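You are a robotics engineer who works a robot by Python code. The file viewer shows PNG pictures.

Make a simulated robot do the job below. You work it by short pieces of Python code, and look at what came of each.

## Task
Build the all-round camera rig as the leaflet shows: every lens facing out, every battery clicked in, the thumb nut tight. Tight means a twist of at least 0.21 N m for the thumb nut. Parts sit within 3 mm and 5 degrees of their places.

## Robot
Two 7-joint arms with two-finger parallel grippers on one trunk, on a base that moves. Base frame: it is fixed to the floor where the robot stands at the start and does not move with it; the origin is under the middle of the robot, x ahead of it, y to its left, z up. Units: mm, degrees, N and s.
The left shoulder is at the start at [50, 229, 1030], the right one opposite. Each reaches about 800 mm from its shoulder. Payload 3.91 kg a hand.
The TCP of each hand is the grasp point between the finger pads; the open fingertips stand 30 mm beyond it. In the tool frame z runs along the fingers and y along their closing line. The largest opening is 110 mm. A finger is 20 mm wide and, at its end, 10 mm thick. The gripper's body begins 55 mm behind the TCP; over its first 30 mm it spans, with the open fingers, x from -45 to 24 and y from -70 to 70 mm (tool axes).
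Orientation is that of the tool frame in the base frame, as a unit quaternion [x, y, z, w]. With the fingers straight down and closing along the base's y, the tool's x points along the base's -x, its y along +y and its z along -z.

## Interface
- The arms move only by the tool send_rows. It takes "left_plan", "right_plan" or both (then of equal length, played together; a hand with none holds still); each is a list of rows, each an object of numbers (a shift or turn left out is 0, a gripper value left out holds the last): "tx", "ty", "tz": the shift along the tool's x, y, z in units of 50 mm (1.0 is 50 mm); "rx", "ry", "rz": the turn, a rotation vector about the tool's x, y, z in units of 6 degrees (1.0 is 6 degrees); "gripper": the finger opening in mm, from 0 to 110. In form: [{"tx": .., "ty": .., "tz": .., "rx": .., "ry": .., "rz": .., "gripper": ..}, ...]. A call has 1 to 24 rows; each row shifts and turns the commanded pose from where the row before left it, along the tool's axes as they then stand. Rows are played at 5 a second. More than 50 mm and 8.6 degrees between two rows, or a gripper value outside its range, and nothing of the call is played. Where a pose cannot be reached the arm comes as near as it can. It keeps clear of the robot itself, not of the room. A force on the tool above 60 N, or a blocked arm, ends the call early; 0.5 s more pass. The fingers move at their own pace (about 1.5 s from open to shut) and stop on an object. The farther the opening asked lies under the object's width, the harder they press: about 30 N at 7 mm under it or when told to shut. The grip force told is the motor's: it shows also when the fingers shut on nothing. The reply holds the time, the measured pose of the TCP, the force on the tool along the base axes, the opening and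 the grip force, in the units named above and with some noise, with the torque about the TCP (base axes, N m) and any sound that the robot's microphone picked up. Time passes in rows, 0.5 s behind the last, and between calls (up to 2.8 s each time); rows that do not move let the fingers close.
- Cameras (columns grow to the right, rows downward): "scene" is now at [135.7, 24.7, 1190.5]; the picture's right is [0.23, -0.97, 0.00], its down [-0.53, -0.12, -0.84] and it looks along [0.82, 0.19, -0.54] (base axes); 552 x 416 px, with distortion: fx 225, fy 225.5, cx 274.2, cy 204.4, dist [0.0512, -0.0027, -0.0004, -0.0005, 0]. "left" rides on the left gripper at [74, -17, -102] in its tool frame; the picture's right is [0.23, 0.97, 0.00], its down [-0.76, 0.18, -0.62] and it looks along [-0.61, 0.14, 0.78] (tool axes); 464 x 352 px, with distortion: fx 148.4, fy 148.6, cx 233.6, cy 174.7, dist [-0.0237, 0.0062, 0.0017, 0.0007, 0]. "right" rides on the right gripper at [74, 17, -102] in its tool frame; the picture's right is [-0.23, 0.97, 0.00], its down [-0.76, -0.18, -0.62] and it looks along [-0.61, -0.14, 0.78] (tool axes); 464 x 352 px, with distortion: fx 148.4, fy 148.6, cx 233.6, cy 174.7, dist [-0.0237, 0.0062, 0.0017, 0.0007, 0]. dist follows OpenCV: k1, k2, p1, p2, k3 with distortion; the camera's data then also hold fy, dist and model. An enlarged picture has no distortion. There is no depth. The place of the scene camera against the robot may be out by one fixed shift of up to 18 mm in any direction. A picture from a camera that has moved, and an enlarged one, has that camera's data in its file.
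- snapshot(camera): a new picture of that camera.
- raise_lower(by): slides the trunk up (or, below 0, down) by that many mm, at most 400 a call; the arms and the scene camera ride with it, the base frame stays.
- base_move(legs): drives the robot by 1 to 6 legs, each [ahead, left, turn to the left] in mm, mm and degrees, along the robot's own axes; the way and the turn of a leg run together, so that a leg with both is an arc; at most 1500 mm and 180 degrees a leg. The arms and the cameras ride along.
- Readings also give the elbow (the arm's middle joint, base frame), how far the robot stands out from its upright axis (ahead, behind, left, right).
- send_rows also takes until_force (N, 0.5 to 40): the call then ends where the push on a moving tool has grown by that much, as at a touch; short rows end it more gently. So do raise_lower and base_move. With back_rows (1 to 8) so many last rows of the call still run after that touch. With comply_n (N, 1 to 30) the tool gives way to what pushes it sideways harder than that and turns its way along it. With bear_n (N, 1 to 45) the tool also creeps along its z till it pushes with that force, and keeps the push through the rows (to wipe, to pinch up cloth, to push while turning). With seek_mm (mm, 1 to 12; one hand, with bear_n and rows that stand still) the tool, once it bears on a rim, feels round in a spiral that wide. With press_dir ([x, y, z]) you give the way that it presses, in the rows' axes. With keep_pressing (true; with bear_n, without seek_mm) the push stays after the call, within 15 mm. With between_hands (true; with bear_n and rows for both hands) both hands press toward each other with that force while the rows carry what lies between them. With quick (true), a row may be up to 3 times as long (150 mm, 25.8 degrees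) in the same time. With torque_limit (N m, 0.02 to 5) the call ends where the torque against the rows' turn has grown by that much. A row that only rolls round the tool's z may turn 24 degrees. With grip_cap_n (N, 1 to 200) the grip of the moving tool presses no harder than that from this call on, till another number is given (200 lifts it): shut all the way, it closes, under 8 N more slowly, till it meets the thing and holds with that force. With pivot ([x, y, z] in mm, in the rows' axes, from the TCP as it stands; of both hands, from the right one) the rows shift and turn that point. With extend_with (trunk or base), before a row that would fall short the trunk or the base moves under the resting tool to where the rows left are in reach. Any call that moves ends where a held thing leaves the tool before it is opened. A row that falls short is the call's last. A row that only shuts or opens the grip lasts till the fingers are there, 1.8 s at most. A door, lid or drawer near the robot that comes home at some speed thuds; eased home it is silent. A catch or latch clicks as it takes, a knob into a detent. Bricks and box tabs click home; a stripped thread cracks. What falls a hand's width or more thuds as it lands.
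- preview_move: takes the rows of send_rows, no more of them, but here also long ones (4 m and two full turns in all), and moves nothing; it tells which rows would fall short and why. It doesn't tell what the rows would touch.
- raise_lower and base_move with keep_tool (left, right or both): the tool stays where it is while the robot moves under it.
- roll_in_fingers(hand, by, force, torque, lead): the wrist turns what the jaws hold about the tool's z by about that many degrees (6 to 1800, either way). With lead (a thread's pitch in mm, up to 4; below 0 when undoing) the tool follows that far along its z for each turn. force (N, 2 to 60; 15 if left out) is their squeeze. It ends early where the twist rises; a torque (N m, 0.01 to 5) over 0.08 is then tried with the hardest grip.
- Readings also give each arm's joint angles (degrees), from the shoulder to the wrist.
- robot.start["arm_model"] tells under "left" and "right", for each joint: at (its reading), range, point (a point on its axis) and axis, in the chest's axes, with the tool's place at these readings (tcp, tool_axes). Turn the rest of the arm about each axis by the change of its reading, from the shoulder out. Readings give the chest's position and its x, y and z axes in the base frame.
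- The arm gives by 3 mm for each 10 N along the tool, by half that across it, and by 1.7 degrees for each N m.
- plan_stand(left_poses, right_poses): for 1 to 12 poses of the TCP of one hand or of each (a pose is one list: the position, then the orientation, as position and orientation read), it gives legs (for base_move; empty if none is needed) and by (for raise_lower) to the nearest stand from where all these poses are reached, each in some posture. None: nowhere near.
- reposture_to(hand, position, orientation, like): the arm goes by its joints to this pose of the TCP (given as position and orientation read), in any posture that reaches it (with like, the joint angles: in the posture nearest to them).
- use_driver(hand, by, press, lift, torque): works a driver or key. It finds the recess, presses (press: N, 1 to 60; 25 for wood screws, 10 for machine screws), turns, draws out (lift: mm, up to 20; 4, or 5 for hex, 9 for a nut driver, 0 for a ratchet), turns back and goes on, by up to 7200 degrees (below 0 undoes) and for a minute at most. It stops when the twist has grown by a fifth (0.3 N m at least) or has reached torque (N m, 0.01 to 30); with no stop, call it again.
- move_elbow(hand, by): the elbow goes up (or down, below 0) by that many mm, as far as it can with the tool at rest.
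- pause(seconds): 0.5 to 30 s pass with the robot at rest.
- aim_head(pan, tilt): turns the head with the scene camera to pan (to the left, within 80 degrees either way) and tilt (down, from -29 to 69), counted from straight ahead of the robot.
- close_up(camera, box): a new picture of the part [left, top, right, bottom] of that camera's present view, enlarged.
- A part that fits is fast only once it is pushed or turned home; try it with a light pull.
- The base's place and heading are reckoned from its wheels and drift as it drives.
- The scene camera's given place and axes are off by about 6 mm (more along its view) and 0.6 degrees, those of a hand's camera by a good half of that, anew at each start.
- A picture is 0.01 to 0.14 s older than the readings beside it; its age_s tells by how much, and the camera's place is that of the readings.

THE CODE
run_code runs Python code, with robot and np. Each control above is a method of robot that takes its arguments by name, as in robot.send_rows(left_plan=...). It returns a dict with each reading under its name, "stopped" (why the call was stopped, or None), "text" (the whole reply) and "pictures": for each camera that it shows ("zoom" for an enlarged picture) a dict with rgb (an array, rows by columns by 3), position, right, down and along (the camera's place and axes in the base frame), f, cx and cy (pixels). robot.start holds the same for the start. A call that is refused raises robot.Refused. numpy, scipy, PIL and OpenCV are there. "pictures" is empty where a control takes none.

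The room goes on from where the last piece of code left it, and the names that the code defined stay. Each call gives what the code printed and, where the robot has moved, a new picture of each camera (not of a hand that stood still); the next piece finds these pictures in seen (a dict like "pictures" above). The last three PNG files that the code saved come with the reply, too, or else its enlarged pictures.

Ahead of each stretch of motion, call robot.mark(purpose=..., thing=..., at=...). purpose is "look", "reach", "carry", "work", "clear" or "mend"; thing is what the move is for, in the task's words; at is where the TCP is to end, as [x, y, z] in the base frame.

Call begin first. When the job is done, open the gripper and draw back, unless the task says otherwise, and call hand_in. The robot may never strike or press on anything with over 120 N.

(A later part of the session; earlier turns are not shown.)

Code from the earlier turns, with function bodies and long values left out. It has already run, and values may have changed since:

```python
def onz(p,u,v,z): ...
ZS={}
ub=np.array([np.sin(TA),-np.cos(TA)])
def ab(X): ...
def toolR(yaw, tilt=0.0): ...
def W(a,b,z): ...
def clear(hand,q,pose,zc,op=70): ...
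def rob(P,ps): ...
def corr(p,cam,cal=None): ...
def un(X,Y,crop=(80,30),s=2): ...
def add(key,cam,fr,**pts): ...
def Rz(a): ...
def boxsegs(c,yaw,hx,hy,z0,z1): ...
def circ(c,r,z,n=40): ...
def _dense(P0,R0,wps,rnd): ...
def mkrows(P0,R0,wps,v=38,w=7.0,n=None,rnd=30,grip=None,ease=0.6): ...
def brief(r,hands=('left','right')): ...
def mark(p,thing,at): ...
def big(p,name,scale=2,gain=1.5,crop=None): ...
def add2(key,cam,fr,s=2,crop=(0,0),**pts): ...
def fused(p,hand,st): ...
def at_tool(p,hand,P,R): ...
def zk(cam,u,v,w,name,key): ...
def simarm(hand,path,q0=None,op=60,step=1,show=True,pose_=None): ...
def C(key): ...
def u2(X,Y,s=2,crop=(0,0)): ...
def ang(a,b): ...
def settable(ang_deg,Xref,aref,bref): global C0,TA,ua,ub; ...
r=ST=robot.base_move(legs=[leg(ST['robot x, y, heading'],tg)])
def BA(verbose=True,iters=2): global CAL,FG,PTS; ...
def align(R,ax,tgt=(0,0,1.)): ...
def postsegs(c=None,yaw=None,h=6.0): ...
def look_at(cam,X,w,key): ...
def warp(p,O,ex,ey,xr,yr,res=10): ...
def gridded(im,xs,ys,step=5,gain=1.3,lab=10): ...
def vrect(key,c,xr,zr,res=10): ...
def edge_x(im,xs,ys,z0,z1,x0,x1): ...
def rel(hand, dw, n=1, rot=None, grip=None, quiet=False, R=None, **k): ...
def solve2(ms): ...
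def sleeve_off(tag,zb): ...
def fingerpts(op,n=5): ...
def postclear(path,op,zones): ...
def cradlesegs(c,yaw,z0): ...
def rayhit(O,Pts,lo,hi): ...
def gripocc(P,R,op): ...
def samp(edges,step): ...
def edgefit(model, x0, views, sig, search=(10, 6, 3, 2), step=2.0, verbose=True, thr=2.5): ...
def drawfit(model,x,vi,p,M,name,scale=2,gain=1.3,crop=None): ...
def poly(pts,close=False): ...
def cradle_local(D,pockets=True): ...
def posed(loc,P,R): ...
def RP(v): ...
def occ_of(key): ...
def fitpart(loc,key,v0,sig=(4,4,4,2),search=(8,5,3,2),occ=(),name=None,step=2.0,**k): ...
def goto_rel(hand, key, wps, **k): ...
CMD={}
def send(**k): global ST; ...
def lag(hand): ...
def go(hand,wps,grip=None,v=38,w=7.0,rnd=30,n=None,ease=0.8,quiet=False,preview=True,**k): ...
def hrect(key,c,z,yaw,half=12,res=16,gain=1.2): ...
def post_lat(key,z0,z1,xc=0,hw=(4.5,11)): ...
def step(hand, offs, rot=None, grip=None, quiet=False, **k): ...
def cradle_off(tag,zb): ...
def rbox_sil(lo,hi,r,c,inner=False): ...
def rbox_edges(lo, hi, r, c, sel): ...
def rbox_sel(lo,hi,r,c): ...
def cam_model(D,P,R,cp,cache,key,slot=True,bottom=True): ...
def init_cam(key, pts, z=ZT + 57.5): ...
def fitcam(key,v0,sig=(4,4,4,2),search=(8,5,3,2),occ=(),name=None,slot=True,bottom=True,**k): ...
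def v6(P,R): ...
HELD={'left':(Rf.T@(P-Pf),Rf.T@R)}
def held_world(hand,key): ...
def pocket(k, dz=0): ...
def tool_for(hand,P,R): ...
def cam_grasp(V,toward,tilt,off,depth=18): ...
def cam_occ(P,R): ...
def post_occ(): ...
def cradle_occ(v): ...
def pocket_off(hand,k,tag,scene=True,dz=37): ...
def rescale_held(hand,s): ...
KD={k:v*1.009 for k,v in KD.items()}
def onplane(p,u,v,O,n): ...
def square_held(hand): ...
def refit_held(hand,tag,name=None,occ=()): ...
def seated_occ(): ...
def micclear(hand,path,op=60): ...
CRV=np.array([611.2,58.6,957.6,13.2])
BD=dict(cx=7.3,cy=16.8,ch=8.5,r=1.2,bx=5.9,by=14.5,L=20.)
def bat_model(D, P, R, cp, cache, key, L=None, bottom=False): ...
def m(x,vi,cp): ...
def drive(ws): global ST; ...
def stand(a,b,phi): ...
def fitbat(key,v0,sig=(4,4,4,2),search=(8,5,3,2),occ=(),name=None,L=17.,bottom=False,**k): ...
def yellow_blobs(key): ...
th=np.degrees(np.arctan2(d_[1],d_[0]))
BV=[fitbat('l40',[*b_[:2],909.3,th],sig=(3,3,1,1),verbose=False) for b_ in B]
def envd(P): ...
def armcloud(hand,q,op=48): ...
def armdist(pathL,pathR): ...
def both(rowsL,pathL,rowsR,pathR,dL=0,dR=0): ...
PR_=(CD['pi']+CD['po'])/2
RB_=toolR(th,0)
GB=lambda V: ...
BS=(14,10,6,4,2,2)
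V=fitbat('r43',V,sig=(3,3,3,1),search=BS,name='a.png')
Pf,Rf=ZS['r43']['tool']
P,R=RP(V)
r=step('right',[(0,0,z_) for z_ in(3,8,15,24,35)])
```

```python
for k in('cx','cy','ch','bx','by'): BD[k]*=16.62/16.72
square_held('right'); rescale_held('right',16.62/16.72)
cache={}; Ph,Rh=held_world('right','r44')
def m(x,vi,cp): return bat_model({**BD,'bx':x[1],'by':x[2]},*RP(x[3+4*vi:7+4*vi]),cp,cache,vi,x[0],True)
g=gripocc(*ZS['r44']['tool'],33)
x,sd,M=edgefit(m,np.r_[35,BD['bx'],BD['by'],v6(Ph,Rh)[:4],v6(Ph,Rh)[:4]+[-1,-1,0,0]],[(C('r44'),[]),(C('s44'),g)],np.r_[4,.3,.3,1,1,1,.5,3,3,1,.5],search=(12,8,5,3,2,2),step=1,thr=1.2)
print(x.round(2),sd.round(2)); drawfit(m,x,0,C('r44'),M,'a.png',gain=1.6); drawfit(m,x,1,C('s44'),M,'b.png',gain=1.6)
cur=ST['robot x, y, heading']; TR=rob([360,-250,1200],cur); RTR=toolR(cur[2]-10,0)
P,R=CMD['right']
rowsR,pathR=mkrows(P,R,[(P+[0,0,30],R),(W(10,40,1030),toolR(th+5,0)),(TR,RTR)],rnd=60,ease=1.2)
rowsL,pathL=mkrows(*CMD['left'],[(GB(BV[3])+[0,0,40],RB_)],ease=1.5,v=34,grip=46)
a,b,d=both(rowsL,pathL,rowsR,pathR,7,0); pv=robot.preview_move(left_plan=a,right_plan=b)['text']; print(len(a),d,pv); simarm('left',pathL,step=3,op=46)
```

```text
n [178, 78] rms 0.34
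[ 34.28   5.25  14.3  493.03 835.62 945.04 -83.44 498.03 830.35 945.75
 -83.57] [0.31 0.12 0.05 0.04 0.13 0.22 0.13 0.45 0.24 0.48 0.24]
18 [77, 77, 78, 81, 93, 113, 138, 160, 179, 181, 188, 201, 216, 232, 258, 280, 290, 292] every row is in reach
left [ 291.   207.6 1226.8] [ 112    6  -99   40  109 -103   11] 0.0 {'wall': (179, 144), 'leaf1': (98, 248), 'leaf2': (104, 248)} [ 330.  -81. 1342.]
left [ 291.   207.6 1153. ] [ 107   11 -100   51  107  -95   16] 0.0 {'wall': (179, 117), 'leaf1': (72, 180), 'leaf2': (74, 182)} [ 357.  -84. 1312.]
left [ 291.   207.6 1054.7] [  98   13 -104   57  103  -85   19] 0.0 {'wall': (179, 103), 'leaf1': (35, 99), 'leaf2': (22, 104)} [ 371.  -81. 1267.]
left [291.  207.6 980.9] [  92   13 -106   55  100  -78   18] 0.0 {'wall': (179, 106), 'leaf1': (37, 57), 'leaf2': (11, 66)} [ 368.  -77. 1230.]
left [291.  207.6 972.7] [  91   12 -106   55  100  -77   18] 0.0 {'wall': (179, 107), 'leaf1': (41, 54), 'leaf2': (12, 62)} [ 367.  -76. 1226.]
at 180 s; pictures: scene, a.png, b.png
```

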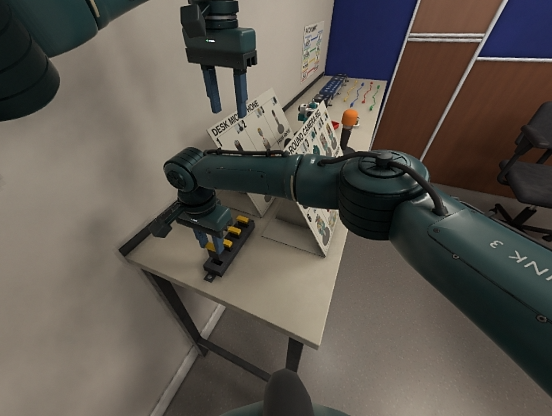

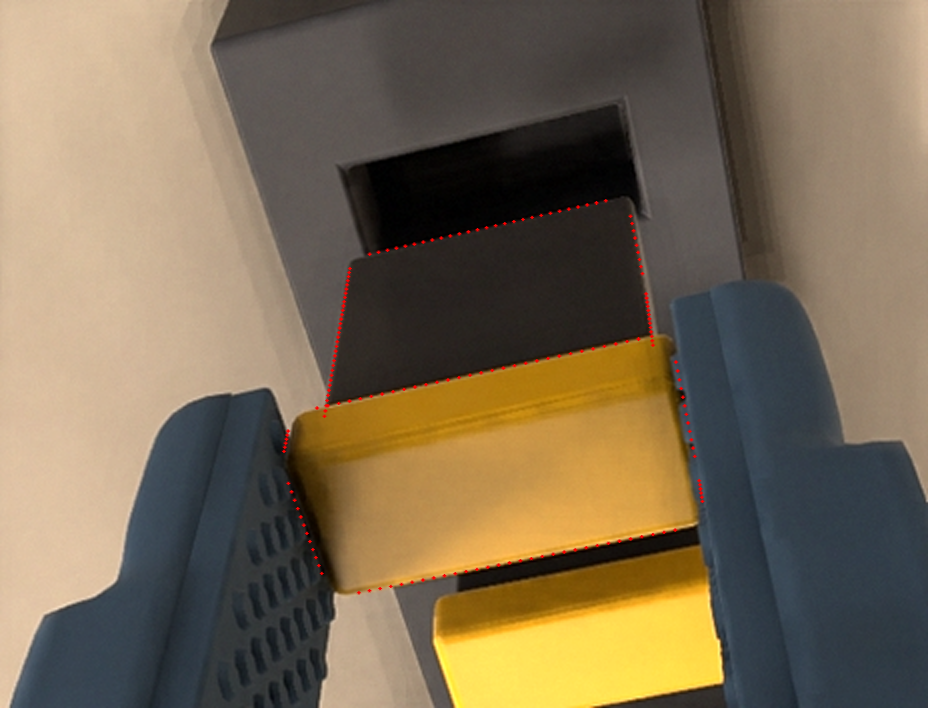

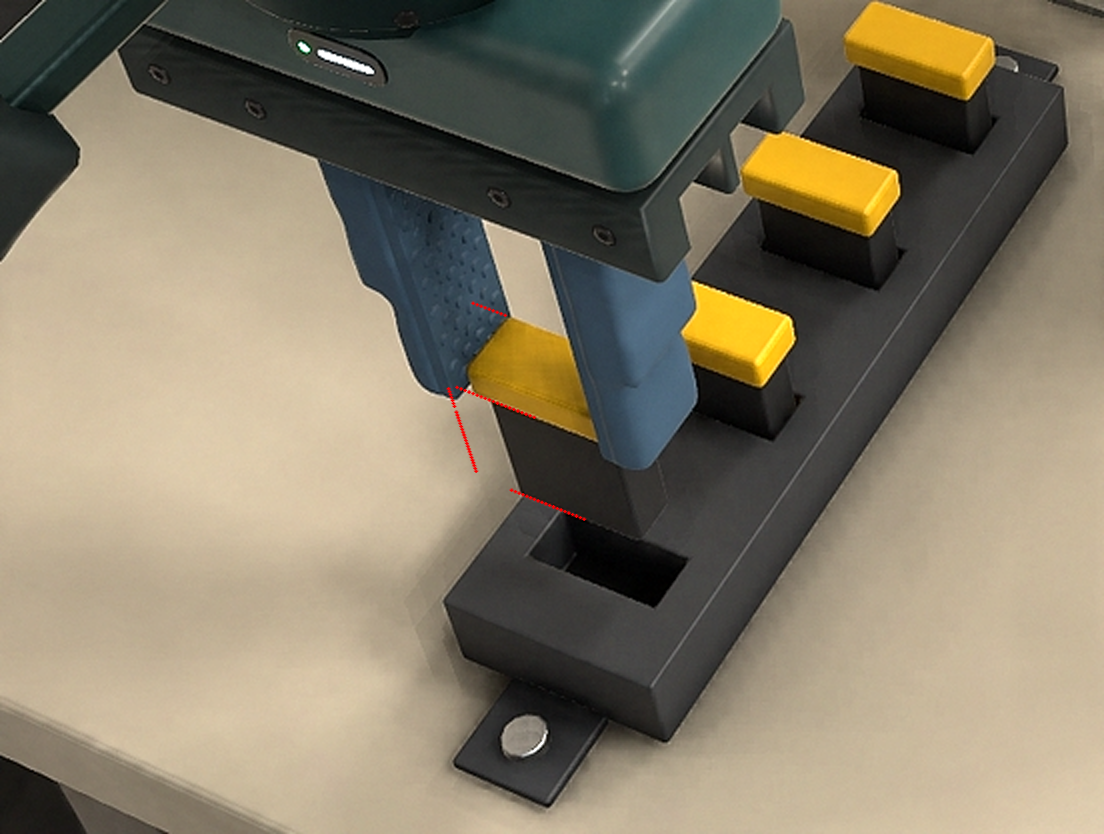

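```python
BD['L']=34.3; BD['by']=14.35
rowsL,pathL=mkrows(*CMD['left'],[(GB(BV[3])+np.r_[-8*ub,40],RB_)],ease=1.5,v=34,grip=46)
a,b,d=both(rowsL,pathL,rowsR,pathR,7,0)
mark('carry','first battery; left hand to the second',TR)
r=send(left_plan=a,right_plan=b); brief(r); print(lag('left'),ab(r['left_elbow']))
look_at('left',BV[3][:3]-[0,0,8],78,'l45'); V=fitbat('l45',BV[3],sig=(3,3,2,1),search=BS,name='a.png')
look_at('scene',W(300,240,1000),130,'s45'); big(ZS['s45'],'b.png',gain=1.3)
```

```text
t 183.8 stopped: None
  left [506.7, 707.8, 973.4] F [0.2, 0.5, -0.7] T [-0.01, 0.03, 0.01] open 46.0 grip 0.0 q [90, 14, -106, 58, 98, -77, 19] elb [553, 998, 1231]
  right [89.2, 728.5, 1199.1] F [0.4, -0.3, -1.0] T [0.04, -0.01, 0.0] open 32.9 grip 30.2 q [116, 62, -89, 119, 113, -105, 71] elb [-198, 748, 1310]
  | left joints allow a turn about the tool's z of: [190.0, -150.0]
  | right joints allow a turn about the tool's z of: [100.0, -240.0]
  | stops so far: 1
(array([1.6, 1.5, 0.7]), array([ 0.26, -0.23, -0.3 ])) [ 374.1  -84.  1230.7]
n [110] rms 0.28
l45 [506.89, 700.17, 911.57, -83.59] +- [0.06 0.13 0.28 0.18]
at 184 s; pictures: scene, right, left, a.png, b.png
```

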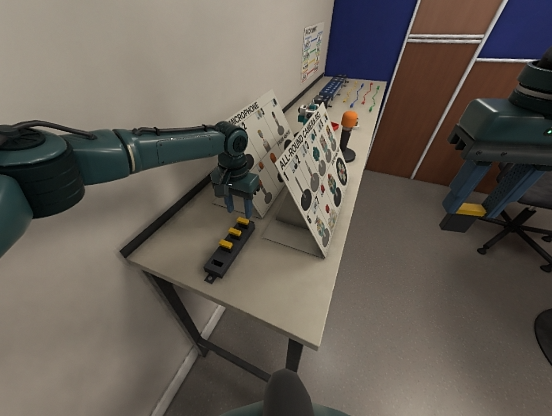

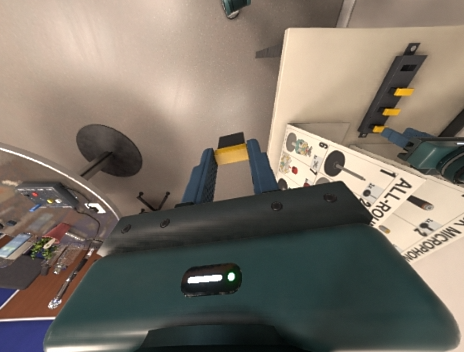

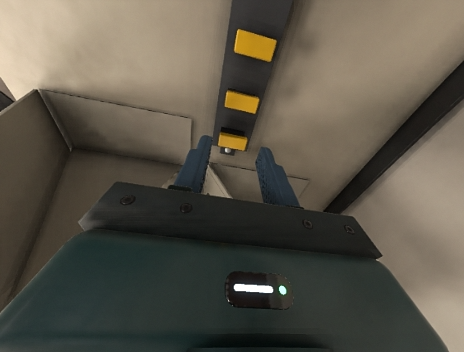

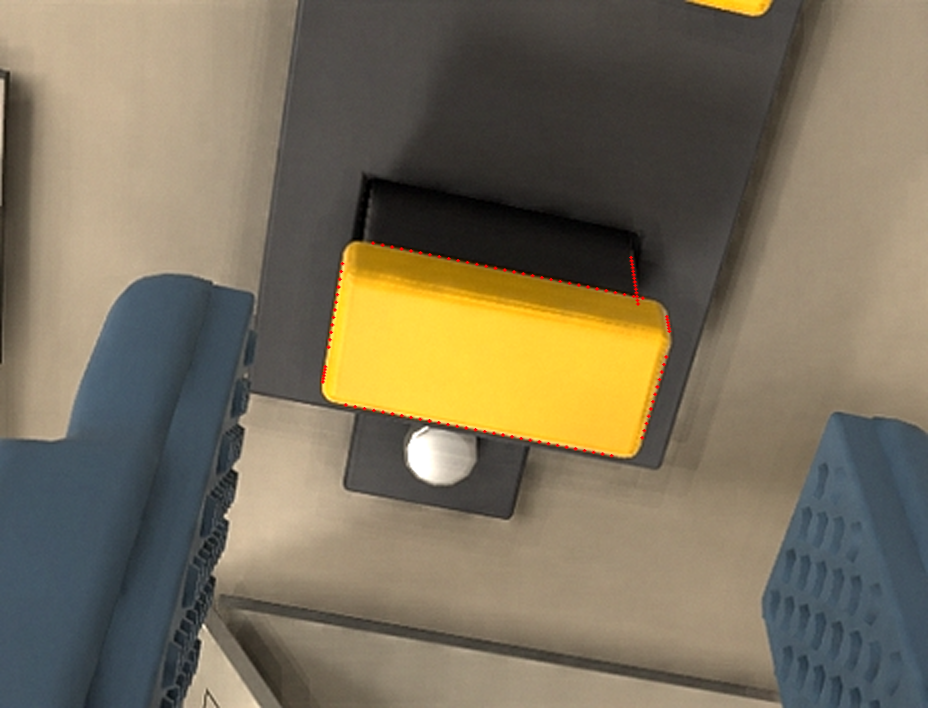

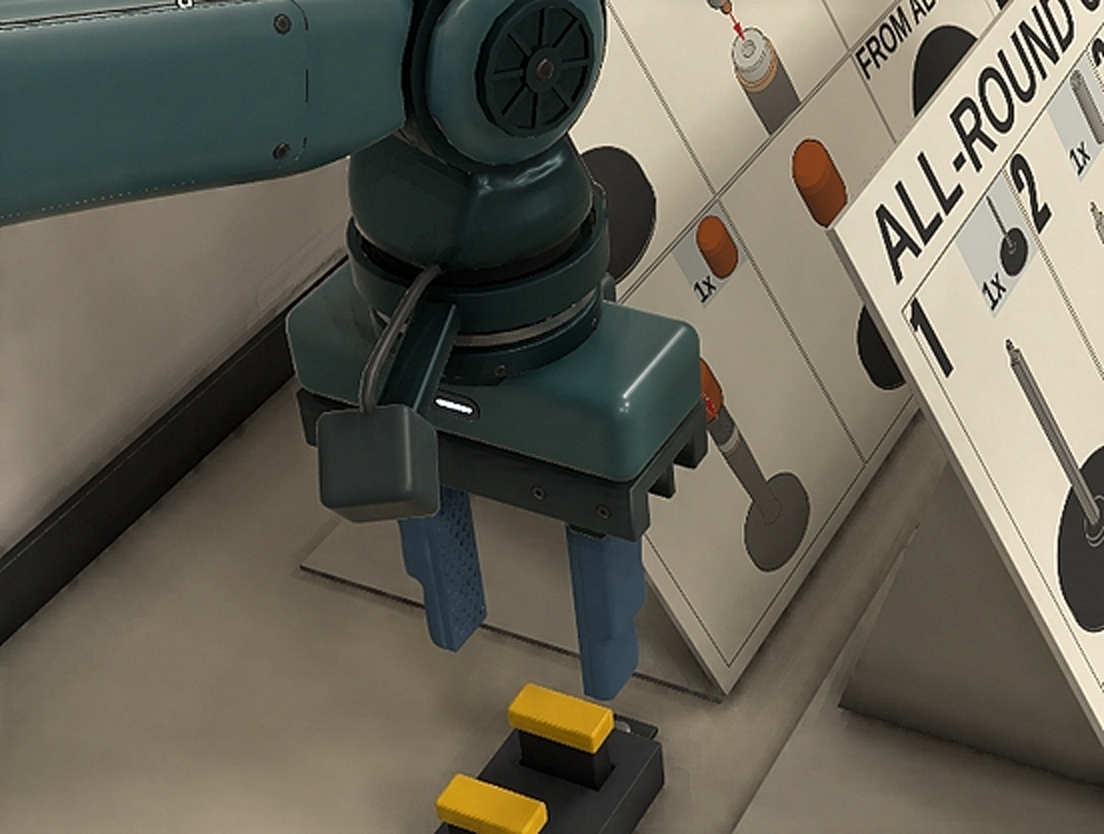

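```python
VL=V.copy()
zk('right',229,145,78,None,'r45'); Ph,Rh=held_world('right','r45')
look_at('scene',Ph-[0,0,10],92,'s45r'); big(ZS['s45r'],'a.png',gain=1.8)
```

```text
at 184 s; pictures: a.png
```

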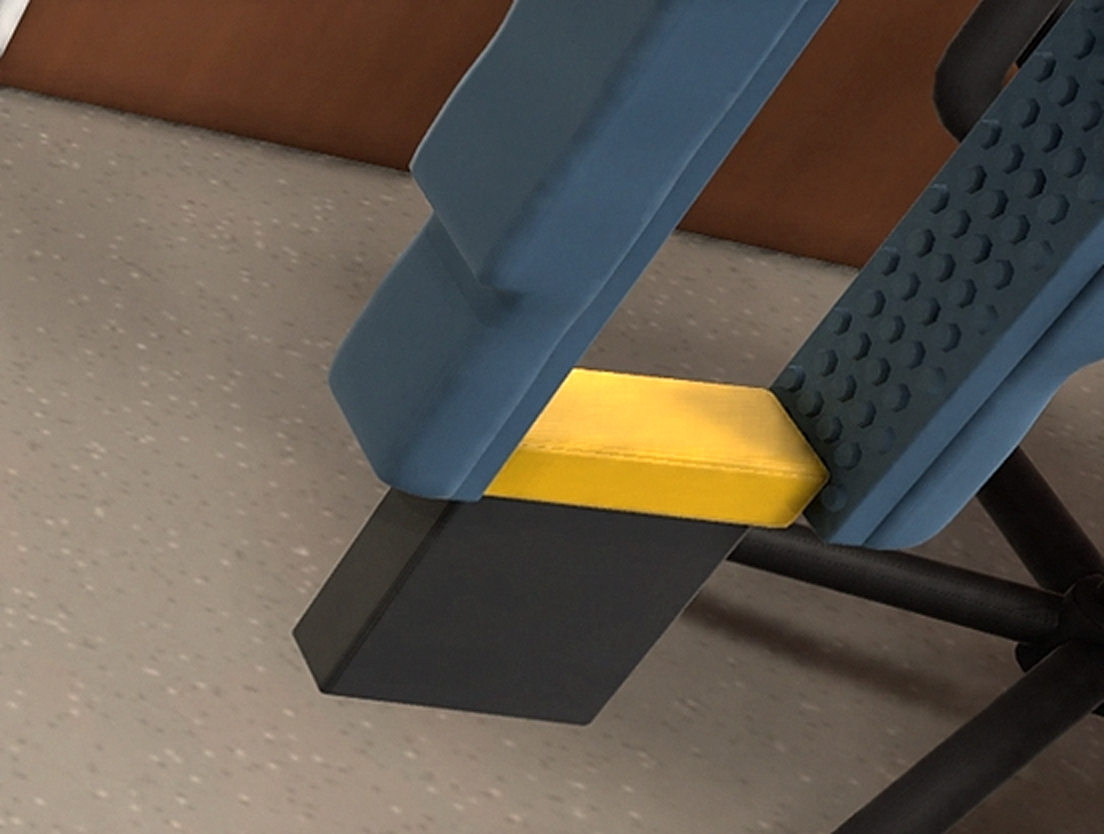

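```python
pts=[onplane(C('s45r'),*u2(*q),Ph+Rh@[-7.3,0,0],Rh[:,0]) for q in[(790,527)]]; d0=pts[0]-(Ph+Rh@[-7.3,-16.6,-8.7]); print(d0)
cache={}
def m(x,vi,cp): return bat_model({**BD,'bx':x[1],'by':x[2]},*RP(x[3+6*vi:9+6*vi]),cp,cache,vi,x[0],True)
g=[(P_+d0,R_,lo,hi) for P_,R_,lo,hi in gripocc(*ZS['r45']['tool'],33)]
x,sd,M=edgefit(m,np.r_[BD['L'],BD['bx'],BD['by'],v6(Ph,Rh),v6(Ph+d0,Rh)],[(C('r45'),[]),(C('s45r'),g)],np.r_[4,.3,.3,.3,.3,.3,.3,.3,.3,3,3,3,.5,.3,.3],search=(14,10,6,4,2,2),step=1,thr=1.2)
print(x.round(2),sd[:3].round(2)); drawfit(m,x,1,C('s45r'),M,'b.png',gain=1.6)
GB=lambda V: np.r_[V[:2],V[2]+22.7]
mark('reach','second battery',GB(VL))
r=go('left',[(GB(VL)+[0,0,22],toolR(VL[3],0)),(GB(VL),toolR(VL[3],0))],v=10,ease=1,grip=44,rnd=8)
look_at('left',VL[:3]-[0,0,8],78,'l46'); VL=fitbat('l46',VL,sig=(3,3,3,1),search=BS,name='a.png')
Pf,Rf=ZS['l46']['tool']; print(Rf.T@(VL[:3]-Pf))
```

```text
[-1.07797773 -0.38082497  1.17778136]
n [176, 137] rms 0.31
[ 3.40800e+01  5.22000e+00  1.44200e+01  8.96300e+01  7.28710e+02
  1.17657e+03 -7.05300e+01 -3.00000e-02  2.90000e-01  8.80500e+01
  7.27630e+02  1.17647e+03 -7.06800e+01  1.00000e-02  2.60000e-01] [0.13 0.06 0.04]
t 185.3 stopped: None
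  left [509.0, 699.2, 933.3] F [-0.2, 0.5, -0.1] T [0.01, -0.02, -0.03] open 44.4 grip 0.0 q [85, 11, -106, 51, 97, -74, 16] elb [539, 990, 1203]
  | left joints allow a turn about the tool's z of: [180.0, -160.0]
  | stops so far: 1
  lag [ 2.1 -1.  -1. ] [ 0.26 -0.23 -0.09]
n [110] rms 0.57
l46 [507.81, 698.56, 909.12, -83.5] +- [0.07 0.15 0.28 0.19]
[-0.32138152 -1.05540764 24.80856207]
at 185 s; pictures: scene, left, b.png, a.png
```

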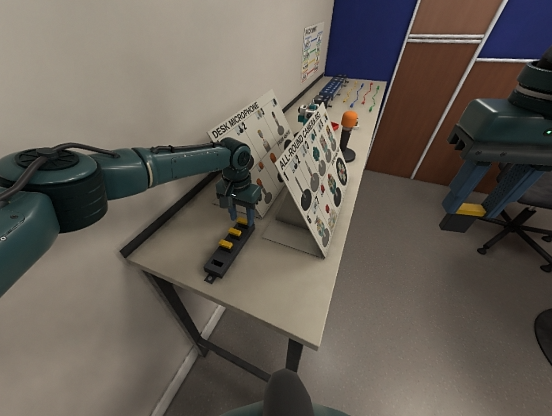

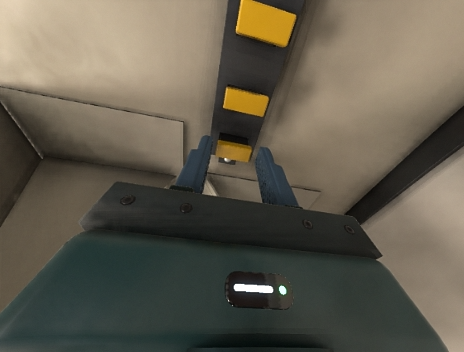

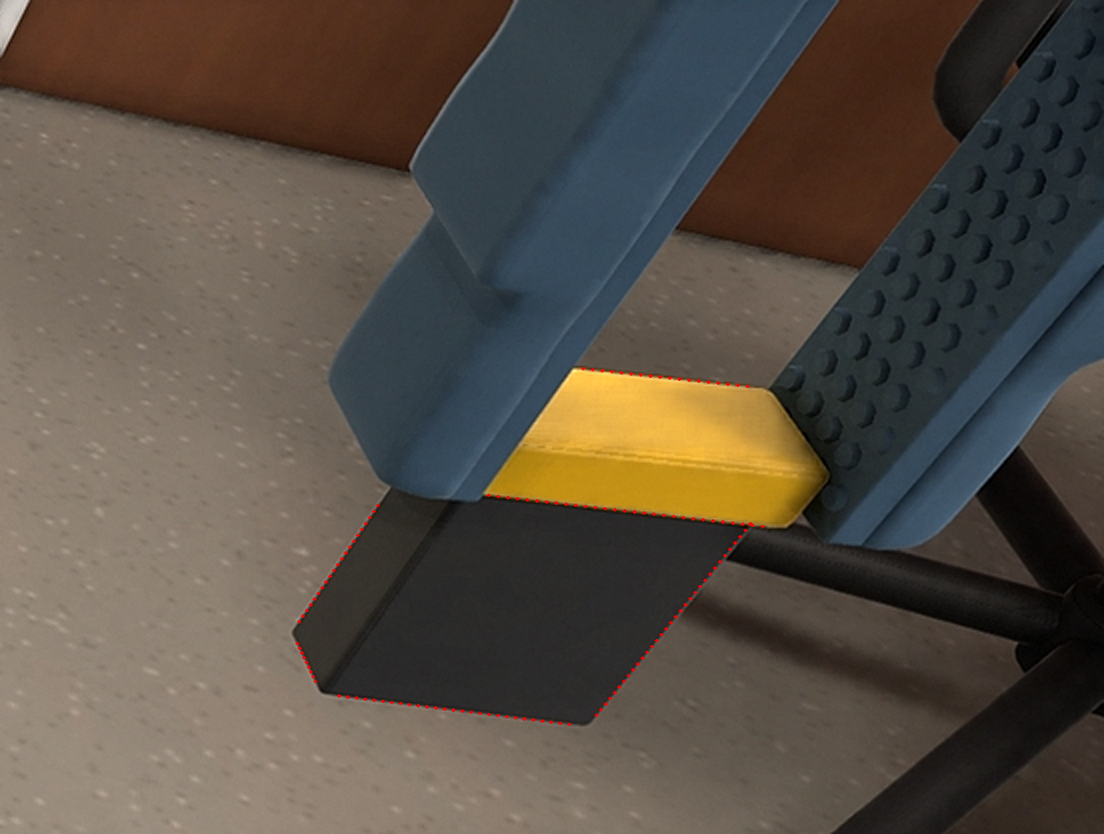

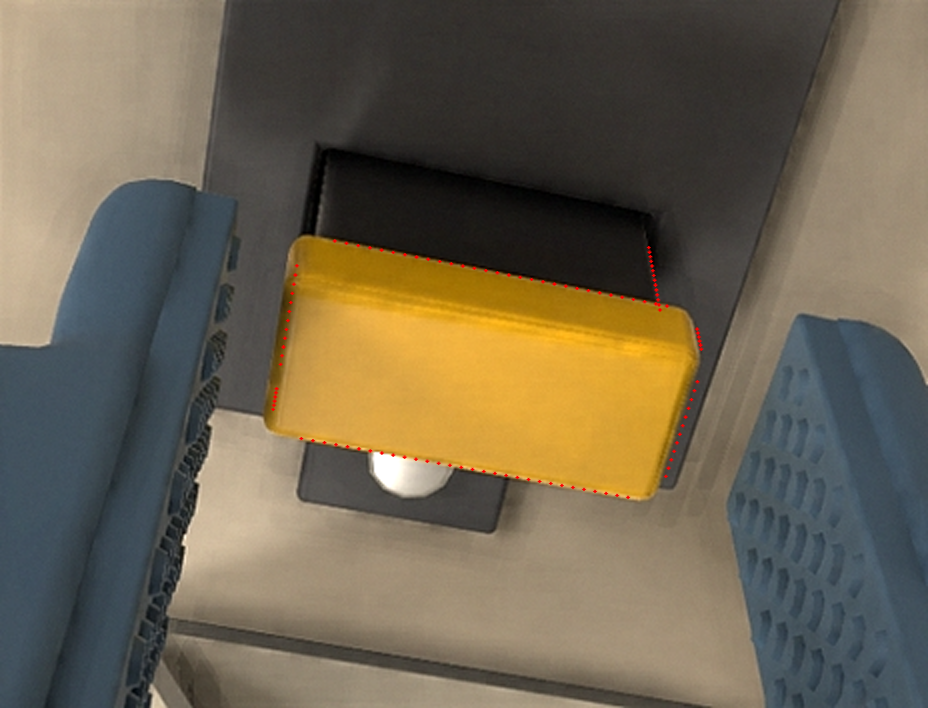

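```python
BD.update(L=34.1,bx=5.25,by=14.42)
def chroma(p):
    q=dict(p); im=np.asarray(p['rgb']).astype(float); s=im.sum(2)+25
    q['rgb']=np.dstack([250*(im[...,0]-im[...,2])/s,22*np.log(s),0*s]); return q
def fitbat(key,v0,sig=(4,4,4,2),search=BS,occ=(),name=None,L=17.,bottom=False,own=True,**k):
    cache={}; m=lambda x,vi,cp: bat_model(BD,*RP(x),cp,cache,vi,L,bottom)
    x,sd,M=edgefit(m,v0,[(chroma(C(key)),(occ_of(key) if own else [])+list(occ))],sig,search=search,step=1.0,thr=1.0,**k)
    if name: drawfit(m,x,0,C(key),M,name,gain=1.5)
    print(key,np.round(x,2).tolist(),'+-',sd.round(2)); return x
VL=fitbat('l46',VL,sig=(3,3,3,1),name='a.png'); Pf,Rf=ZS['l46']['tool']; print(Rf.T@(VL[:3]-Pf))
V_=fitbat('r42',[492.35,836.15,908.87,-83.45],sig=(3,3,3,1)); Pf,Rf=ZS['r42']['tool']; print(Rf.T@(V_[:3]-Pf))
V_=fitbat('r43',[492.71,837.38,910.12,-83.37],sig=(3,3,3,1),own=False); Pf,Rf=ZS['r43']['tool']; print(Rf.T@(V_[:3]-Pf))
```

```text
n [110] rms 0.35
l46 [506.99, 699.42, 910.55, -83.4] +- [0.05 0.1  0.19 0.17]
[ 0.62342065 -1.78125934 23.38216197]
n [111] rms 0.44
r42 [492.48, 836.59, 909.84, -83.55] +- [0.04 0.13 0.22 0.18]
[-0.42541242 -1.13482088 23.23355011]
n [110] rms 0.59
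r43 [492.32, 836.71, 909.37, -83.64] +- [0.06 0.18 0.31 0.21]
[-1.18532841 -0.30342839 23.9854931 ]
at 185 s; pictures: a.png
```

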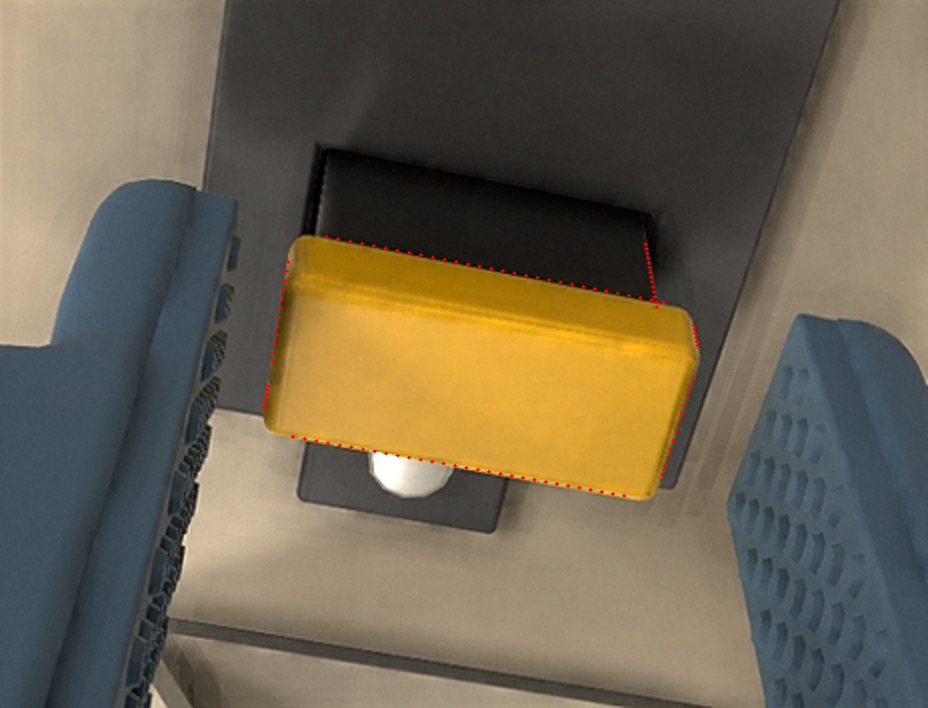

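```python
def chroma(p):
    q=dict(p); im=np.asarray(p['rgb']).astype(float); q['rgb']=np.dstack([1.2*(im[...,0]-im[...,2]),0.7*im[...,2],0*im[...,0]]); return q
r=send(left_plan=[dict(tx=0.4/50,ty=-1.4/50,tz=0.7/50,gripper=40.),{'gripper':0}]); brief(r,('left',))
look_at('left',VL[:3]-[0,0,8],78,'l47'); VL=fitbat('l47',VL,sig=(1,1,1,1),search=(10,6,4,2,2),name='a.png')
Pf,Rf=ZS['l47']['tool']; P,R=RP(VL); HELD['left']=(Rf.T@(P-Pf),Rf.T@R); square_held('left'); print(HELD['left'][0])
cur=ST['robot x, y, heading']; TL=rob([515,20,1205],cur)
P,R=CMD['left']
rowsL,pathL=mkrows(P,R,[(P+[0,0,35],R),(P+np.r_[-15*ub,70],R),(P+np.r_[-25*ub,255],R),(TL+[0,0,12],R)],rnd=25,ease=2,v=34)
simarm('left',pathL,step=2,op=33); print([ab(p+R_@HELD['left'][0]-[0,0,43]) for p,R_ in pathL[-6:]])
```

```text
t 186.2 stopped: None
  left [506.6, 699.9, 932.7] F [0.7, -0.7, -0.2] T [-0.01, -0.01, 0.04] open 32.9 grip 29.7 q [85, 11, -106, 51, 97, -74, 17] elb [542, 988, 1200]
  | left joints allow a turn about the tool's z of: [190.0, -160.0]
  | stops so far: 1
n [75] rms 0.17
l47 [507.07, 699.89, 909.95, -83.67] +- [0.13 0.14 0.26 0.16]
[-0.08553377  0.16339277 22.99200291]
left [290.7 205.5 940. ] [  86   12 -106   53   97  -75   18] 0.0 {'wall': (179, 110), 'leaf1': (56, 49), 'leaf2': (13, 51)} [ 364.  -76. 1208.]
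left [290.7 202.7 972.1] [  89   13 -105   57   98  -77   19] 0.0 {'wall': (179, 102), 'leaf1': (41, 53), 'leaf2': (16, 65)} [ 372.  -80. 1226.]
left [ 290.7  189.2 1028.3] [  95   17 -103   64  100  -82   23] 0.0 {'wall': (179, 85), 'leaf1': (35, 81), 'leaf2': (30, 96)} [ 389.  -92. 1258.]
left [ 290.7  185.7 1092.9] [ 101   18 -101   65  103  -88   23] 0.0 {'wall': (179, 84), 'leaf1': (39, 129), 'leaf2': (49, 140)} [ 390.  -98. 1289.]
left [ 290.7  182.2 1157.4] [107  17 -98  62 106 -94  21] 0.0 {'wall': (179, 90), 'leaf1': (79, 185), 'leaf2': (92, 193)} [ 384. -102. 1319.]
left [ 252.4  175.7 1199.4] [111  14 -96  63 108 -98  26] 0.0 {'wall': (217, 107), 'leaf1': (58, 211), 'leaf2': (142, 247)} [ 367.  -98. 1341.]
left [ 209.2  170.3 1211.7] [112  10 -95  64 110 -99  31] 0.0 {'wall': (261, 126), 'leaf1': (55, 217), 'leaf2': (181, 281)} [ 348.  -91. 1350.]
left [ 190.7  168.  1217. ] [113   9 -95  64 111 -99  33] 0.0 {'wall': (279, 135), 'leaf1': (62, 221), 'leaf2': (198, 296)} [ 339.  -88. 1354.]
[array([ 281.8,  179.7, 1121.2]), array([ 252.6,  175.8, 1133.5]), array([ 227.9,  172.7, 1140.5]), array([ 209.4,  170.4, 1145.7]), array([ 197.1,  168.9, 1149.3]), array([ 190.9,  168.1, 1151. ])]
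at 186 s; pictures: scene, left, a.png
```

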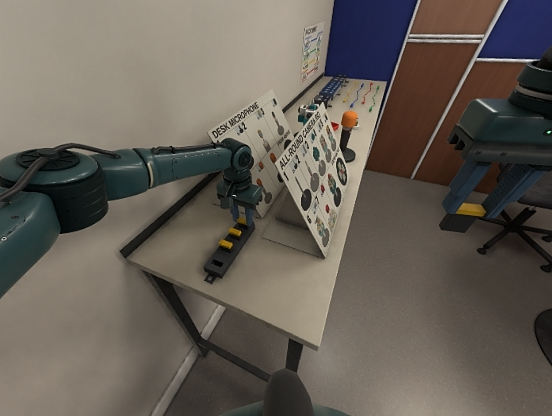

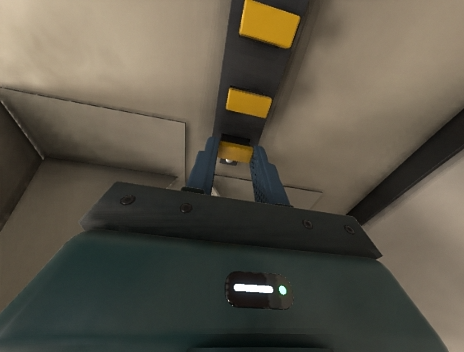

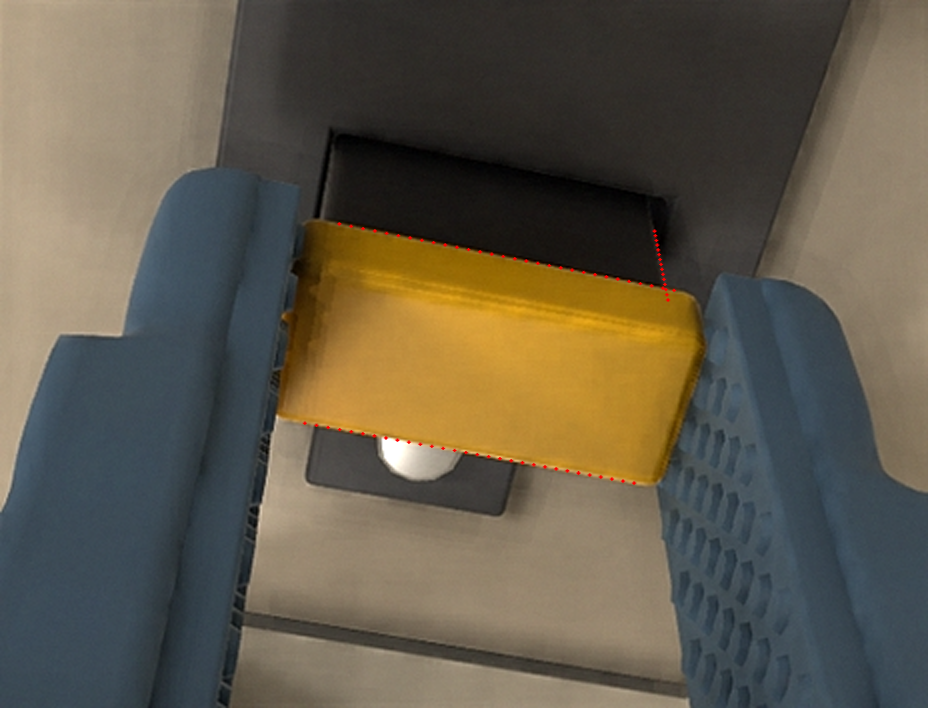

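```python
import inspect
print([ (ab(p).tolist()) for p,R in pathL])
```

```text
[[290.7, 205.5, 940.0], [290.7, 205.4, 953.0], [290.7, 202.7, 972.1], [290.7, 194.3, 996.5], [290.7, 189.2, 1028.3], [290.7, 187.4, 1060.6], [290.7, 185.7, 1092.9], [290.7, 183.9, 1125.1], [290.7, 182.2, 1157.4], [281.7, 179.6, 1187.2], [252.4, 175.7, 1199.4], [227.8, 172.6, 1206.5], [209.2, 170.3, 1211.7], [196.9, 168.8, 1215.2], [190.7, 168.0, 1217.0]]
at 186 s; pictures: none, as the robot has not moved
```

```python
ps=ST['robot x, y, heading']; zc=ST['chest position'][2]
P0,R0=CMD['left']
TL2=pathL[-1][0]+[0,0,12]
wp=[(pathL[i][0],R0) for i in (1,4,8)]
rowsL2,pathL2=mkrows(P0,R0,[(P0+[0,0,45],R0),(W(290.7,189,1020),R0),(W(290.7,181,1190),R0),(TL2,R0)],v=34,rnd=30,ease=1.5)
qL=simarm('left',pathL2,op=33)
print(robot.preview_move(left_plan=rowsL2)['text'][:300])
qR=np.array(ST['right_joint angles'])
route=[stand(-205,-250,42),stand(-350,-60,70),stand(-390,720,86),stand(-290,1000,90),stand(-189,986,90)]
w=[ps]+route
for i in range(len(route)):
    for s in np.linspace(0,1,6)[1:]:
        p=np.array(w[i])*(1-s)+np.array(w[i+1])*s
        print(ab(p[:2])[:2],'L',clear('left',qL,p,zc,33)[0],'R',clear('right',qR,p,zc,33)[0])
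```

```text
left [290.7 205.5 941.7] [  86   12 -106   53   97  -75   18] 0.0 {'wall': (179, 110), 'leaf1': (55, 49), 'leaf2': (14, 52)} [ 364.  -76. 1208.]
left [290.7 205.4 958.1] [  88   12 -105   55   97  -76   18] 0.0 {'wall': (179, 107), 'leaf1': (48, 50), 'leaf2': (13, 58)} [ 367.  -77. 1217.]
left [290.7 202.5 982.4] [  90   14 -104   57   98  -78   20] 0.0 {'wall': (179, 100), 'leaf1': (36, 57), 'leaf2': (16, 69)} [ 374.  -80. 1231.]
left [ 290.7  192.7 1013.6] [  94   16 -104   63   99  -81   22] 0.0 {'wall': (179, 88), 'leaf1': (35, 72), 'leaf2': (26, 86)} [ 386.  -89. 1250.]
left [ 290.7  187.9 1045.9] [  97   18 -103   65  100  -83   23] 0.0 {'wall': (179, 84), 'leaf1': (34, 93), 'leaf2': (34, 106)} [ 390.  -94. 1266.]
left [ 290.7  186.2 1078.6] [ 100   18 -101   65  102  -87   23] 0.0 {'wall': (179, 83), 'leaf1': (34, 117), 'leaf2': (44, 129)} [ 391.  -97. 1282.]
left [ 290.7  184.7 1111.3] [ 103   18 -100   64  104  -90   22] 0.0 {'wall': (179, 85), 'leaf1': (50, 144), 'leaf2': (57, 154)} [ 389.  -99. 1297.]
left [ 290.7  183.2 1144. ] [106  18 -99  63 105 -93  22] 0.0 {'wall': (179, 88), 'leaf1': (77, 173), 'leaf2': (80, 181)} [ 386. -101. 1312.]
left [ 288.   181.3 1176.4] [108  17 -98  61 107 -96  21] 0.0 {'wall': (182, 94), 'leaf1': (78, 201), 'leaf2': (105, 210)} [ 380. -102. 1327.]
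left [ 266.3  177.8 1199.2] [111  15 -97  61 108 -98  24] 0.0 {'wall': (204, 104), 'leaf1': (68, 215), 'leaf2': (130, 240)} [ 370. -100. 1339.]
left [ 236.1  173.9 1211.3] [112  12 -96  62 109 -99  27] 0.0 {'wall': (234, 116), 'leaf1': (59, 219), 'leaf2': (160, 265)} [ 358.  -96. 1347.]
left [ 213.4  170.9 1220.1] [ 113   10  -95   63  110 -100   30] 0.0 {'wall': (256, 127), 'leaf1': (63, 225), 'leaf2': (183, 285)} [ 347.  -92. 1353.]
left [ 198.3  169.  1226. ] [ 114    9  -94   63  111 -100   32] 0.0 {'wall': (271, 134), 'leaf1': (69, 230), 'leaf2': (198, 298)} [ 340.  -90. 1357.]
left [ 190.7  168.  1229. ] [ 114    8  -94   63  112 -100   33] 0.0 {'wall': (279, 138), 'leaf1': (73, 233), 'leaf2': (206, 305)} [ 336.  -88. 1359.]
every row is in reach
[ -61.1 -290. ] L {'wall': (281, 161), 'leaf1': (75, 233), 'leaf2': (210, 310)} R {'wall': (586, 610), 'leaf1': (263, 350), 'leaf2': (459, 535)}
[ -97.1 -280. ] L {'wall': (285, 185), 'leaf1': (79, 235), 'leaf2': (217, 315)} R {'wall': (592, 616), 'leaf1': (266, 354), 'leaf2': (462, 538)}
[-133.1 -270. ] L {'wall': (290, 211), 'leaf1': (85, 236), 'leaf2': (225, 322)} R {'wall': (597, 623), 'leaf1': (270, 358), 'leaf2': (466, 542)}
[-169. -260.] L {'wall': (296, 239), 'leaf1': (93, 239), 'leaf2': (237, 331)} R {'wall': (602, 629), 'leaf1': (275, 362), 'leaf2': (470, 546)}
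[-205. -250.] L {'wall': (305, 268), 'leaf1': (104, 243), 'leaf2': (251, 342)} R {'wall': (609, 635), 'leaf1': (280, 366), 'leaf2': (475, 551)}
[-234. -212.] L {'wall': (298, 292), 'leaf1': (100, 243), 'leaf2': (251, 338)} R {'wall': (596, 622), 'leaf1': (269, 356), 'leaf2': (461, 536)}
[-263. -174.] L {'wall': (296, 319), 'leaf1': (100, 243), 'leaf2': (255, 338)} R {'wall': (585, 610), 'leaf1': (259, 347), 'leaf2': (449, 523)}
[-292. -136.] L {'wall': (298, 325), 'leaf1': (102, 245), 'leaf2': (264, 341)} R {'wall': (576, 599), 'leaf1': (251, 338), 'leaf2': (440, 513)}
[-321.  -98.] L {'wall': (306, 332), 'leaf1': (107, 247), 'leaf2': (278, 348)} R {'wall': (570, 590), 'leaf1': (246, 331), 'leaf2': (433, 505)}
[-350.  -60.] L {'wall': (319, 343), 'leaf1': (116, 252), 'leaf2': (295, 359)} R {'wall': (566, 583), 'leaf1': (243, 326), 'leaf2': (430, 499)}
[-358.   96.] L {'wall': (320, 343), 'leaf1': (71, 234), 'leaf2': (238, 326)} R {'wall': (557, 571), 'leaf1': (235, 318), 'leaf2': (422, 488)}
[-366.  252.] L {'wall': (324, 345), 'leaf1': (72, 229), 'leaf2': (232, 325)} R {'wall': (548, 561), 'leaf1': (228, 310), 'leaf2': (414, 479)}
[-374.  408.] L {'wall': (329, 348), 'leaf1': (73, 226), 'leaf2': (236, 327)} R {'wall': (541, 551), 'leaf1': (226, 315), 'leaf2': (408, 471)}
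[-382.  564.] L {'wall': (335, 352), 'leaf1': (75, 236), 'leaf2': (241, 330)} R {'wall': (535, 542), 'leaf1': (280, 366), 'leaf2': (419, 489)}
[-390.  720.] L {'wall': (344, 359), 'leaf1': (119, 243), 'leaf2': (248, 337)} R {'wall': (531, 534), 'leaf1': (378, 451), 'leaf2': (470, 540)}
[-370.  776.] L {'wall': (324, 339), 'leaf1': (151, 239), 'leaf2': (238, 333)} R {'wall': (508, 510), 'leaf1': (411, 479), 'leaf2': (482, 551)}
[-350.  832.] L {'wall': (305, 319), 'leaf1': (192, 229), 'leaf2': (240, 336)} R {'wall': (485, 486), 'leaf1': (449, 512), 'leaf2': (500, 567)}
[-330.  888.] L {'wall': (286, 299), 'leaf1': (238, 220), 'leaf2': (252, 345)} R {'wall': (462, 463), 'leaf1': (490, 548), 'leaf2': (523, 588)}
[-310.  944.] L {'wall': (266, 279), 'leaf1': (279, 218), 'leaf2': (274, 348)} R {'wall': (439, 439), 'leaf1': (534, 588), 'leaf2': (550, 613)}
[-290. 1000.] L {'wall': (247, 259), 'leaf1': (322, 227), 'leaf2': (303, 353)} R {'wall': (417, 416), 'leaf1': (578, 629), 'leaf2': (581, 641)}
[-269.8  997.2] L {'wall': (227, 239), 'leaf1': (324, 217), 'leaf2': (294, 336)} R {'wall': (396, 395), 'leaf1': (572, 623), 'leaf2': (570, 629)}
[-249.6  994.4] L {'wall': (207, 219), 'leaf1': (326, 208), 'leaf2': (285, 320)} R {'wall': (376, 375), 'leaf1': (566, 618), 'leaf2': (559, 618)}
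[-229.4  991.6] L {'wall': (187, 198), 'leaf1': (330, 200), 'leaf2': (276, 303)} R {'wall': (356, 355), 'leaf1': (560, 614), 'leaf2': (548, 608)}
[-209.2  988.8] L {'wall': (167, 178), 'leaf1': (335, 193), 'leaf2': (267, 287)} R {'wall': (336, 335), 'leaf1': (556, 609), 'leaf2': (538, 597)}
[-189.  986.] L {'wall': (146, 158), 'leaf1': (341, 188), 'leaf2': (259, 272)} R {'wall': (316, 315), 'leaf1': (552, 598), 'leaf2': (529, 588)}
at 186 s; pictures: scene
```

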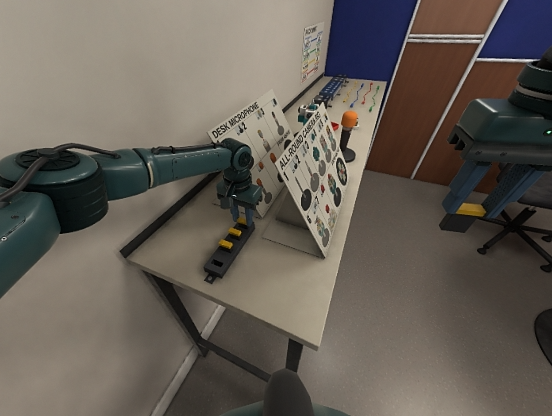

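```python
rowsL2,pathL2=mkrows(P0,R0,[(P0+[0,0,50],R0),(W(290.7,189,1020),R0),(W(290.7,181,1190),R0),(TL2,R0)],v=34,rnd=25,ease=2.0)
print([ab(p).tolist() for p,_ in pathL2])
mark('carry','battery',TL2)
r=send(left_plan=rowsL2); brief(r); print(lag('left'))
```

```text
[[290.7, 205.5, 940.1], [290.7, 205.5, 953.3], [290.7, 204.7, 973.0], [290.7, 198.6, 998.4], [290.7, 189.3, 1029.8], [290.7, 187.0, 1062.6], [290.7, 185.5, 1095.4], [290.7, 183.9, 1128.2], [290.7, 182.4, 1161.0], [280.6, 179.8, 1191.0], [251.5, 175.9, 1205.3], [227.2, 172.7, 1214.8], [209.0, 170.4, 1221.9], [196.8, 168.8, 1226.6], [190.7, 168.0, 1229.0]]
t 189.6 stopped: None
  left [402.1, 726.4, 1228.5] F [-1.4, 0.2, -0.1] T [0.0, 0.01, 0.0] open 32.9 grip 30.1 q [114, 7, -95, 61, 112, -100, 32] elb [511, 998, 1357]
  right [89.3, 728.6, 1198.9] F [0.3, 0.1, -1.1] T [-0.02, 0.02, 0.0] open 32.9 grip 30.1 q [116, 61, -89, 118, 113, -105, 71] elb [-200, 746, 1308]
  | left joints allow a turn about the tool's z of: [200.0, -160.0]
  | stops so far: 1
(array([ 0.4,  0.9, -0.5]), array([ 0.26, -0.23, -0.09]))
at 190 s; pictures: scene, left
```

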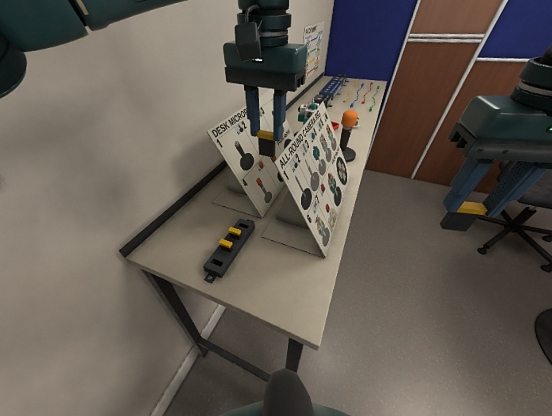

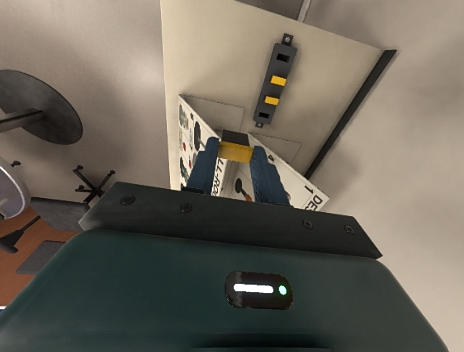

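```python
mark('carry','batteries',W(225,980,1229))
r=drive(route[:4])
```

```text
[[-54.0, -179.6, 19.5], [-14.1, -241.0, 28.0], [123.4, -773.8, 16.0], [109.7, -276.4, 4.0]]
t 203.8 stopped: None
  left [551.3, -80.9, 1229.6] F [1.1, -0.4, -0.3] T [-0.03, 0.02, 0.02] open 32.9 grip 30.2 q [114, 7, -95, 62, 112, -100, 32] elb [336, 118, 1358]
  right [436.9, -372.2, 1199.3] F [-0.3, 0.3, -0.3] T [0.0, 0.0, 0.02] open 32.9 grip 30.5 q [116, 62, -89, 118, 113, -105, 70] elb [314, -635, 1302]
  | stops so far: 1
at [40.2, -178.8, 8.8] [-277.7 1021.8    0. ] phi 91.8
at 204 s; pictures: scene, right, left
```

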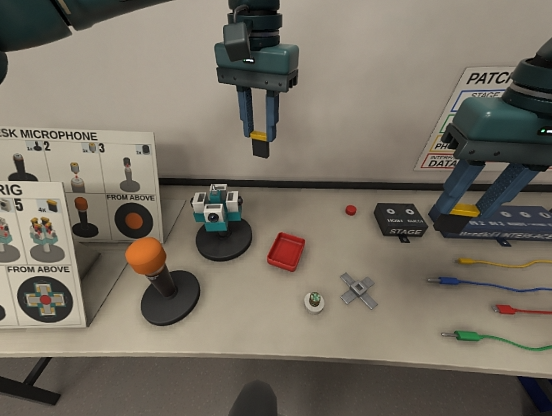

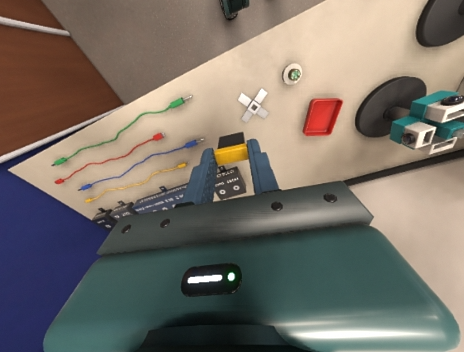

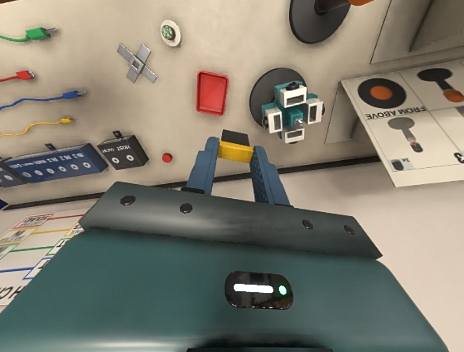

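```python
z1=zk('left',292,112,80,'a.png','L1'); z2=zk('scene',220,222,90,'b.png','S1'); z3=zk('right',425,125,78,'c.png','R1')
print(z1['rgb'].shape)
```

```text
(354, 464, 3)
at 204 s; pictures: a.png, b.png, c.png
```

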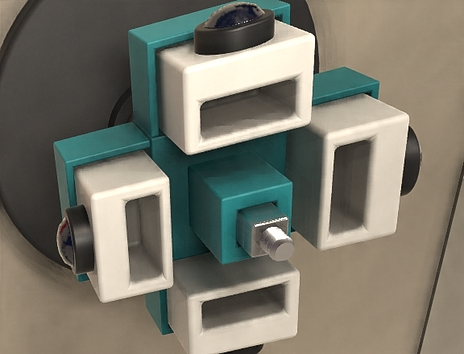

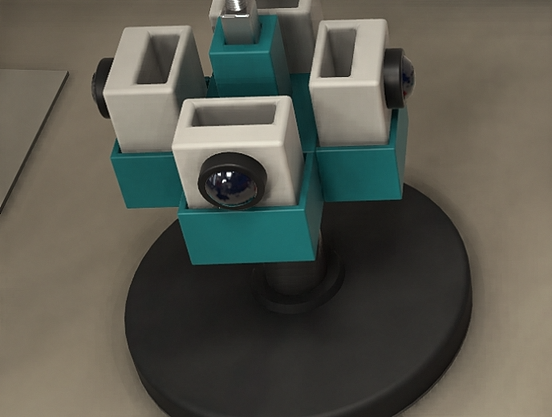

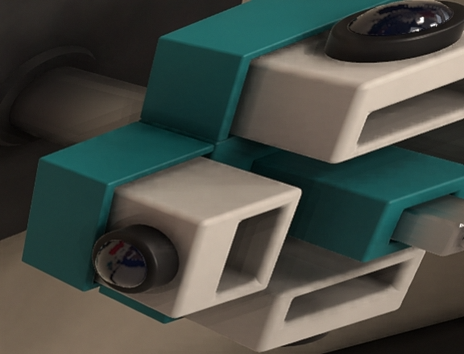

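```python
print(KD,BD,CRV,PR_)
tip=onz(C('L1'),282,249,1057.5); print(tip)
```

```text
{'w': 20.786189407961377, 'd': 14.036082049885186, 'H': 56.37104001449339, 'r': 1.380638085123406, 's0': -10.500646438923459, 's1': 2.3916226556324376, 'sw': 15.355613019108214} {'cx': 7.3148335790157635, 'cy': 16.622833231083387, 'ch': 8.705947838822972, 'r': 1.1682465102739417, 'bx': 5.25, 'by': 14.42, 'L': 34.1} [611.2  58.6 957.6  13.2] 39.488031795453665
[ 580.38283081   42.60697027 1057.5       ]
at 204 s; pictures: none, as the robot has not moved
```

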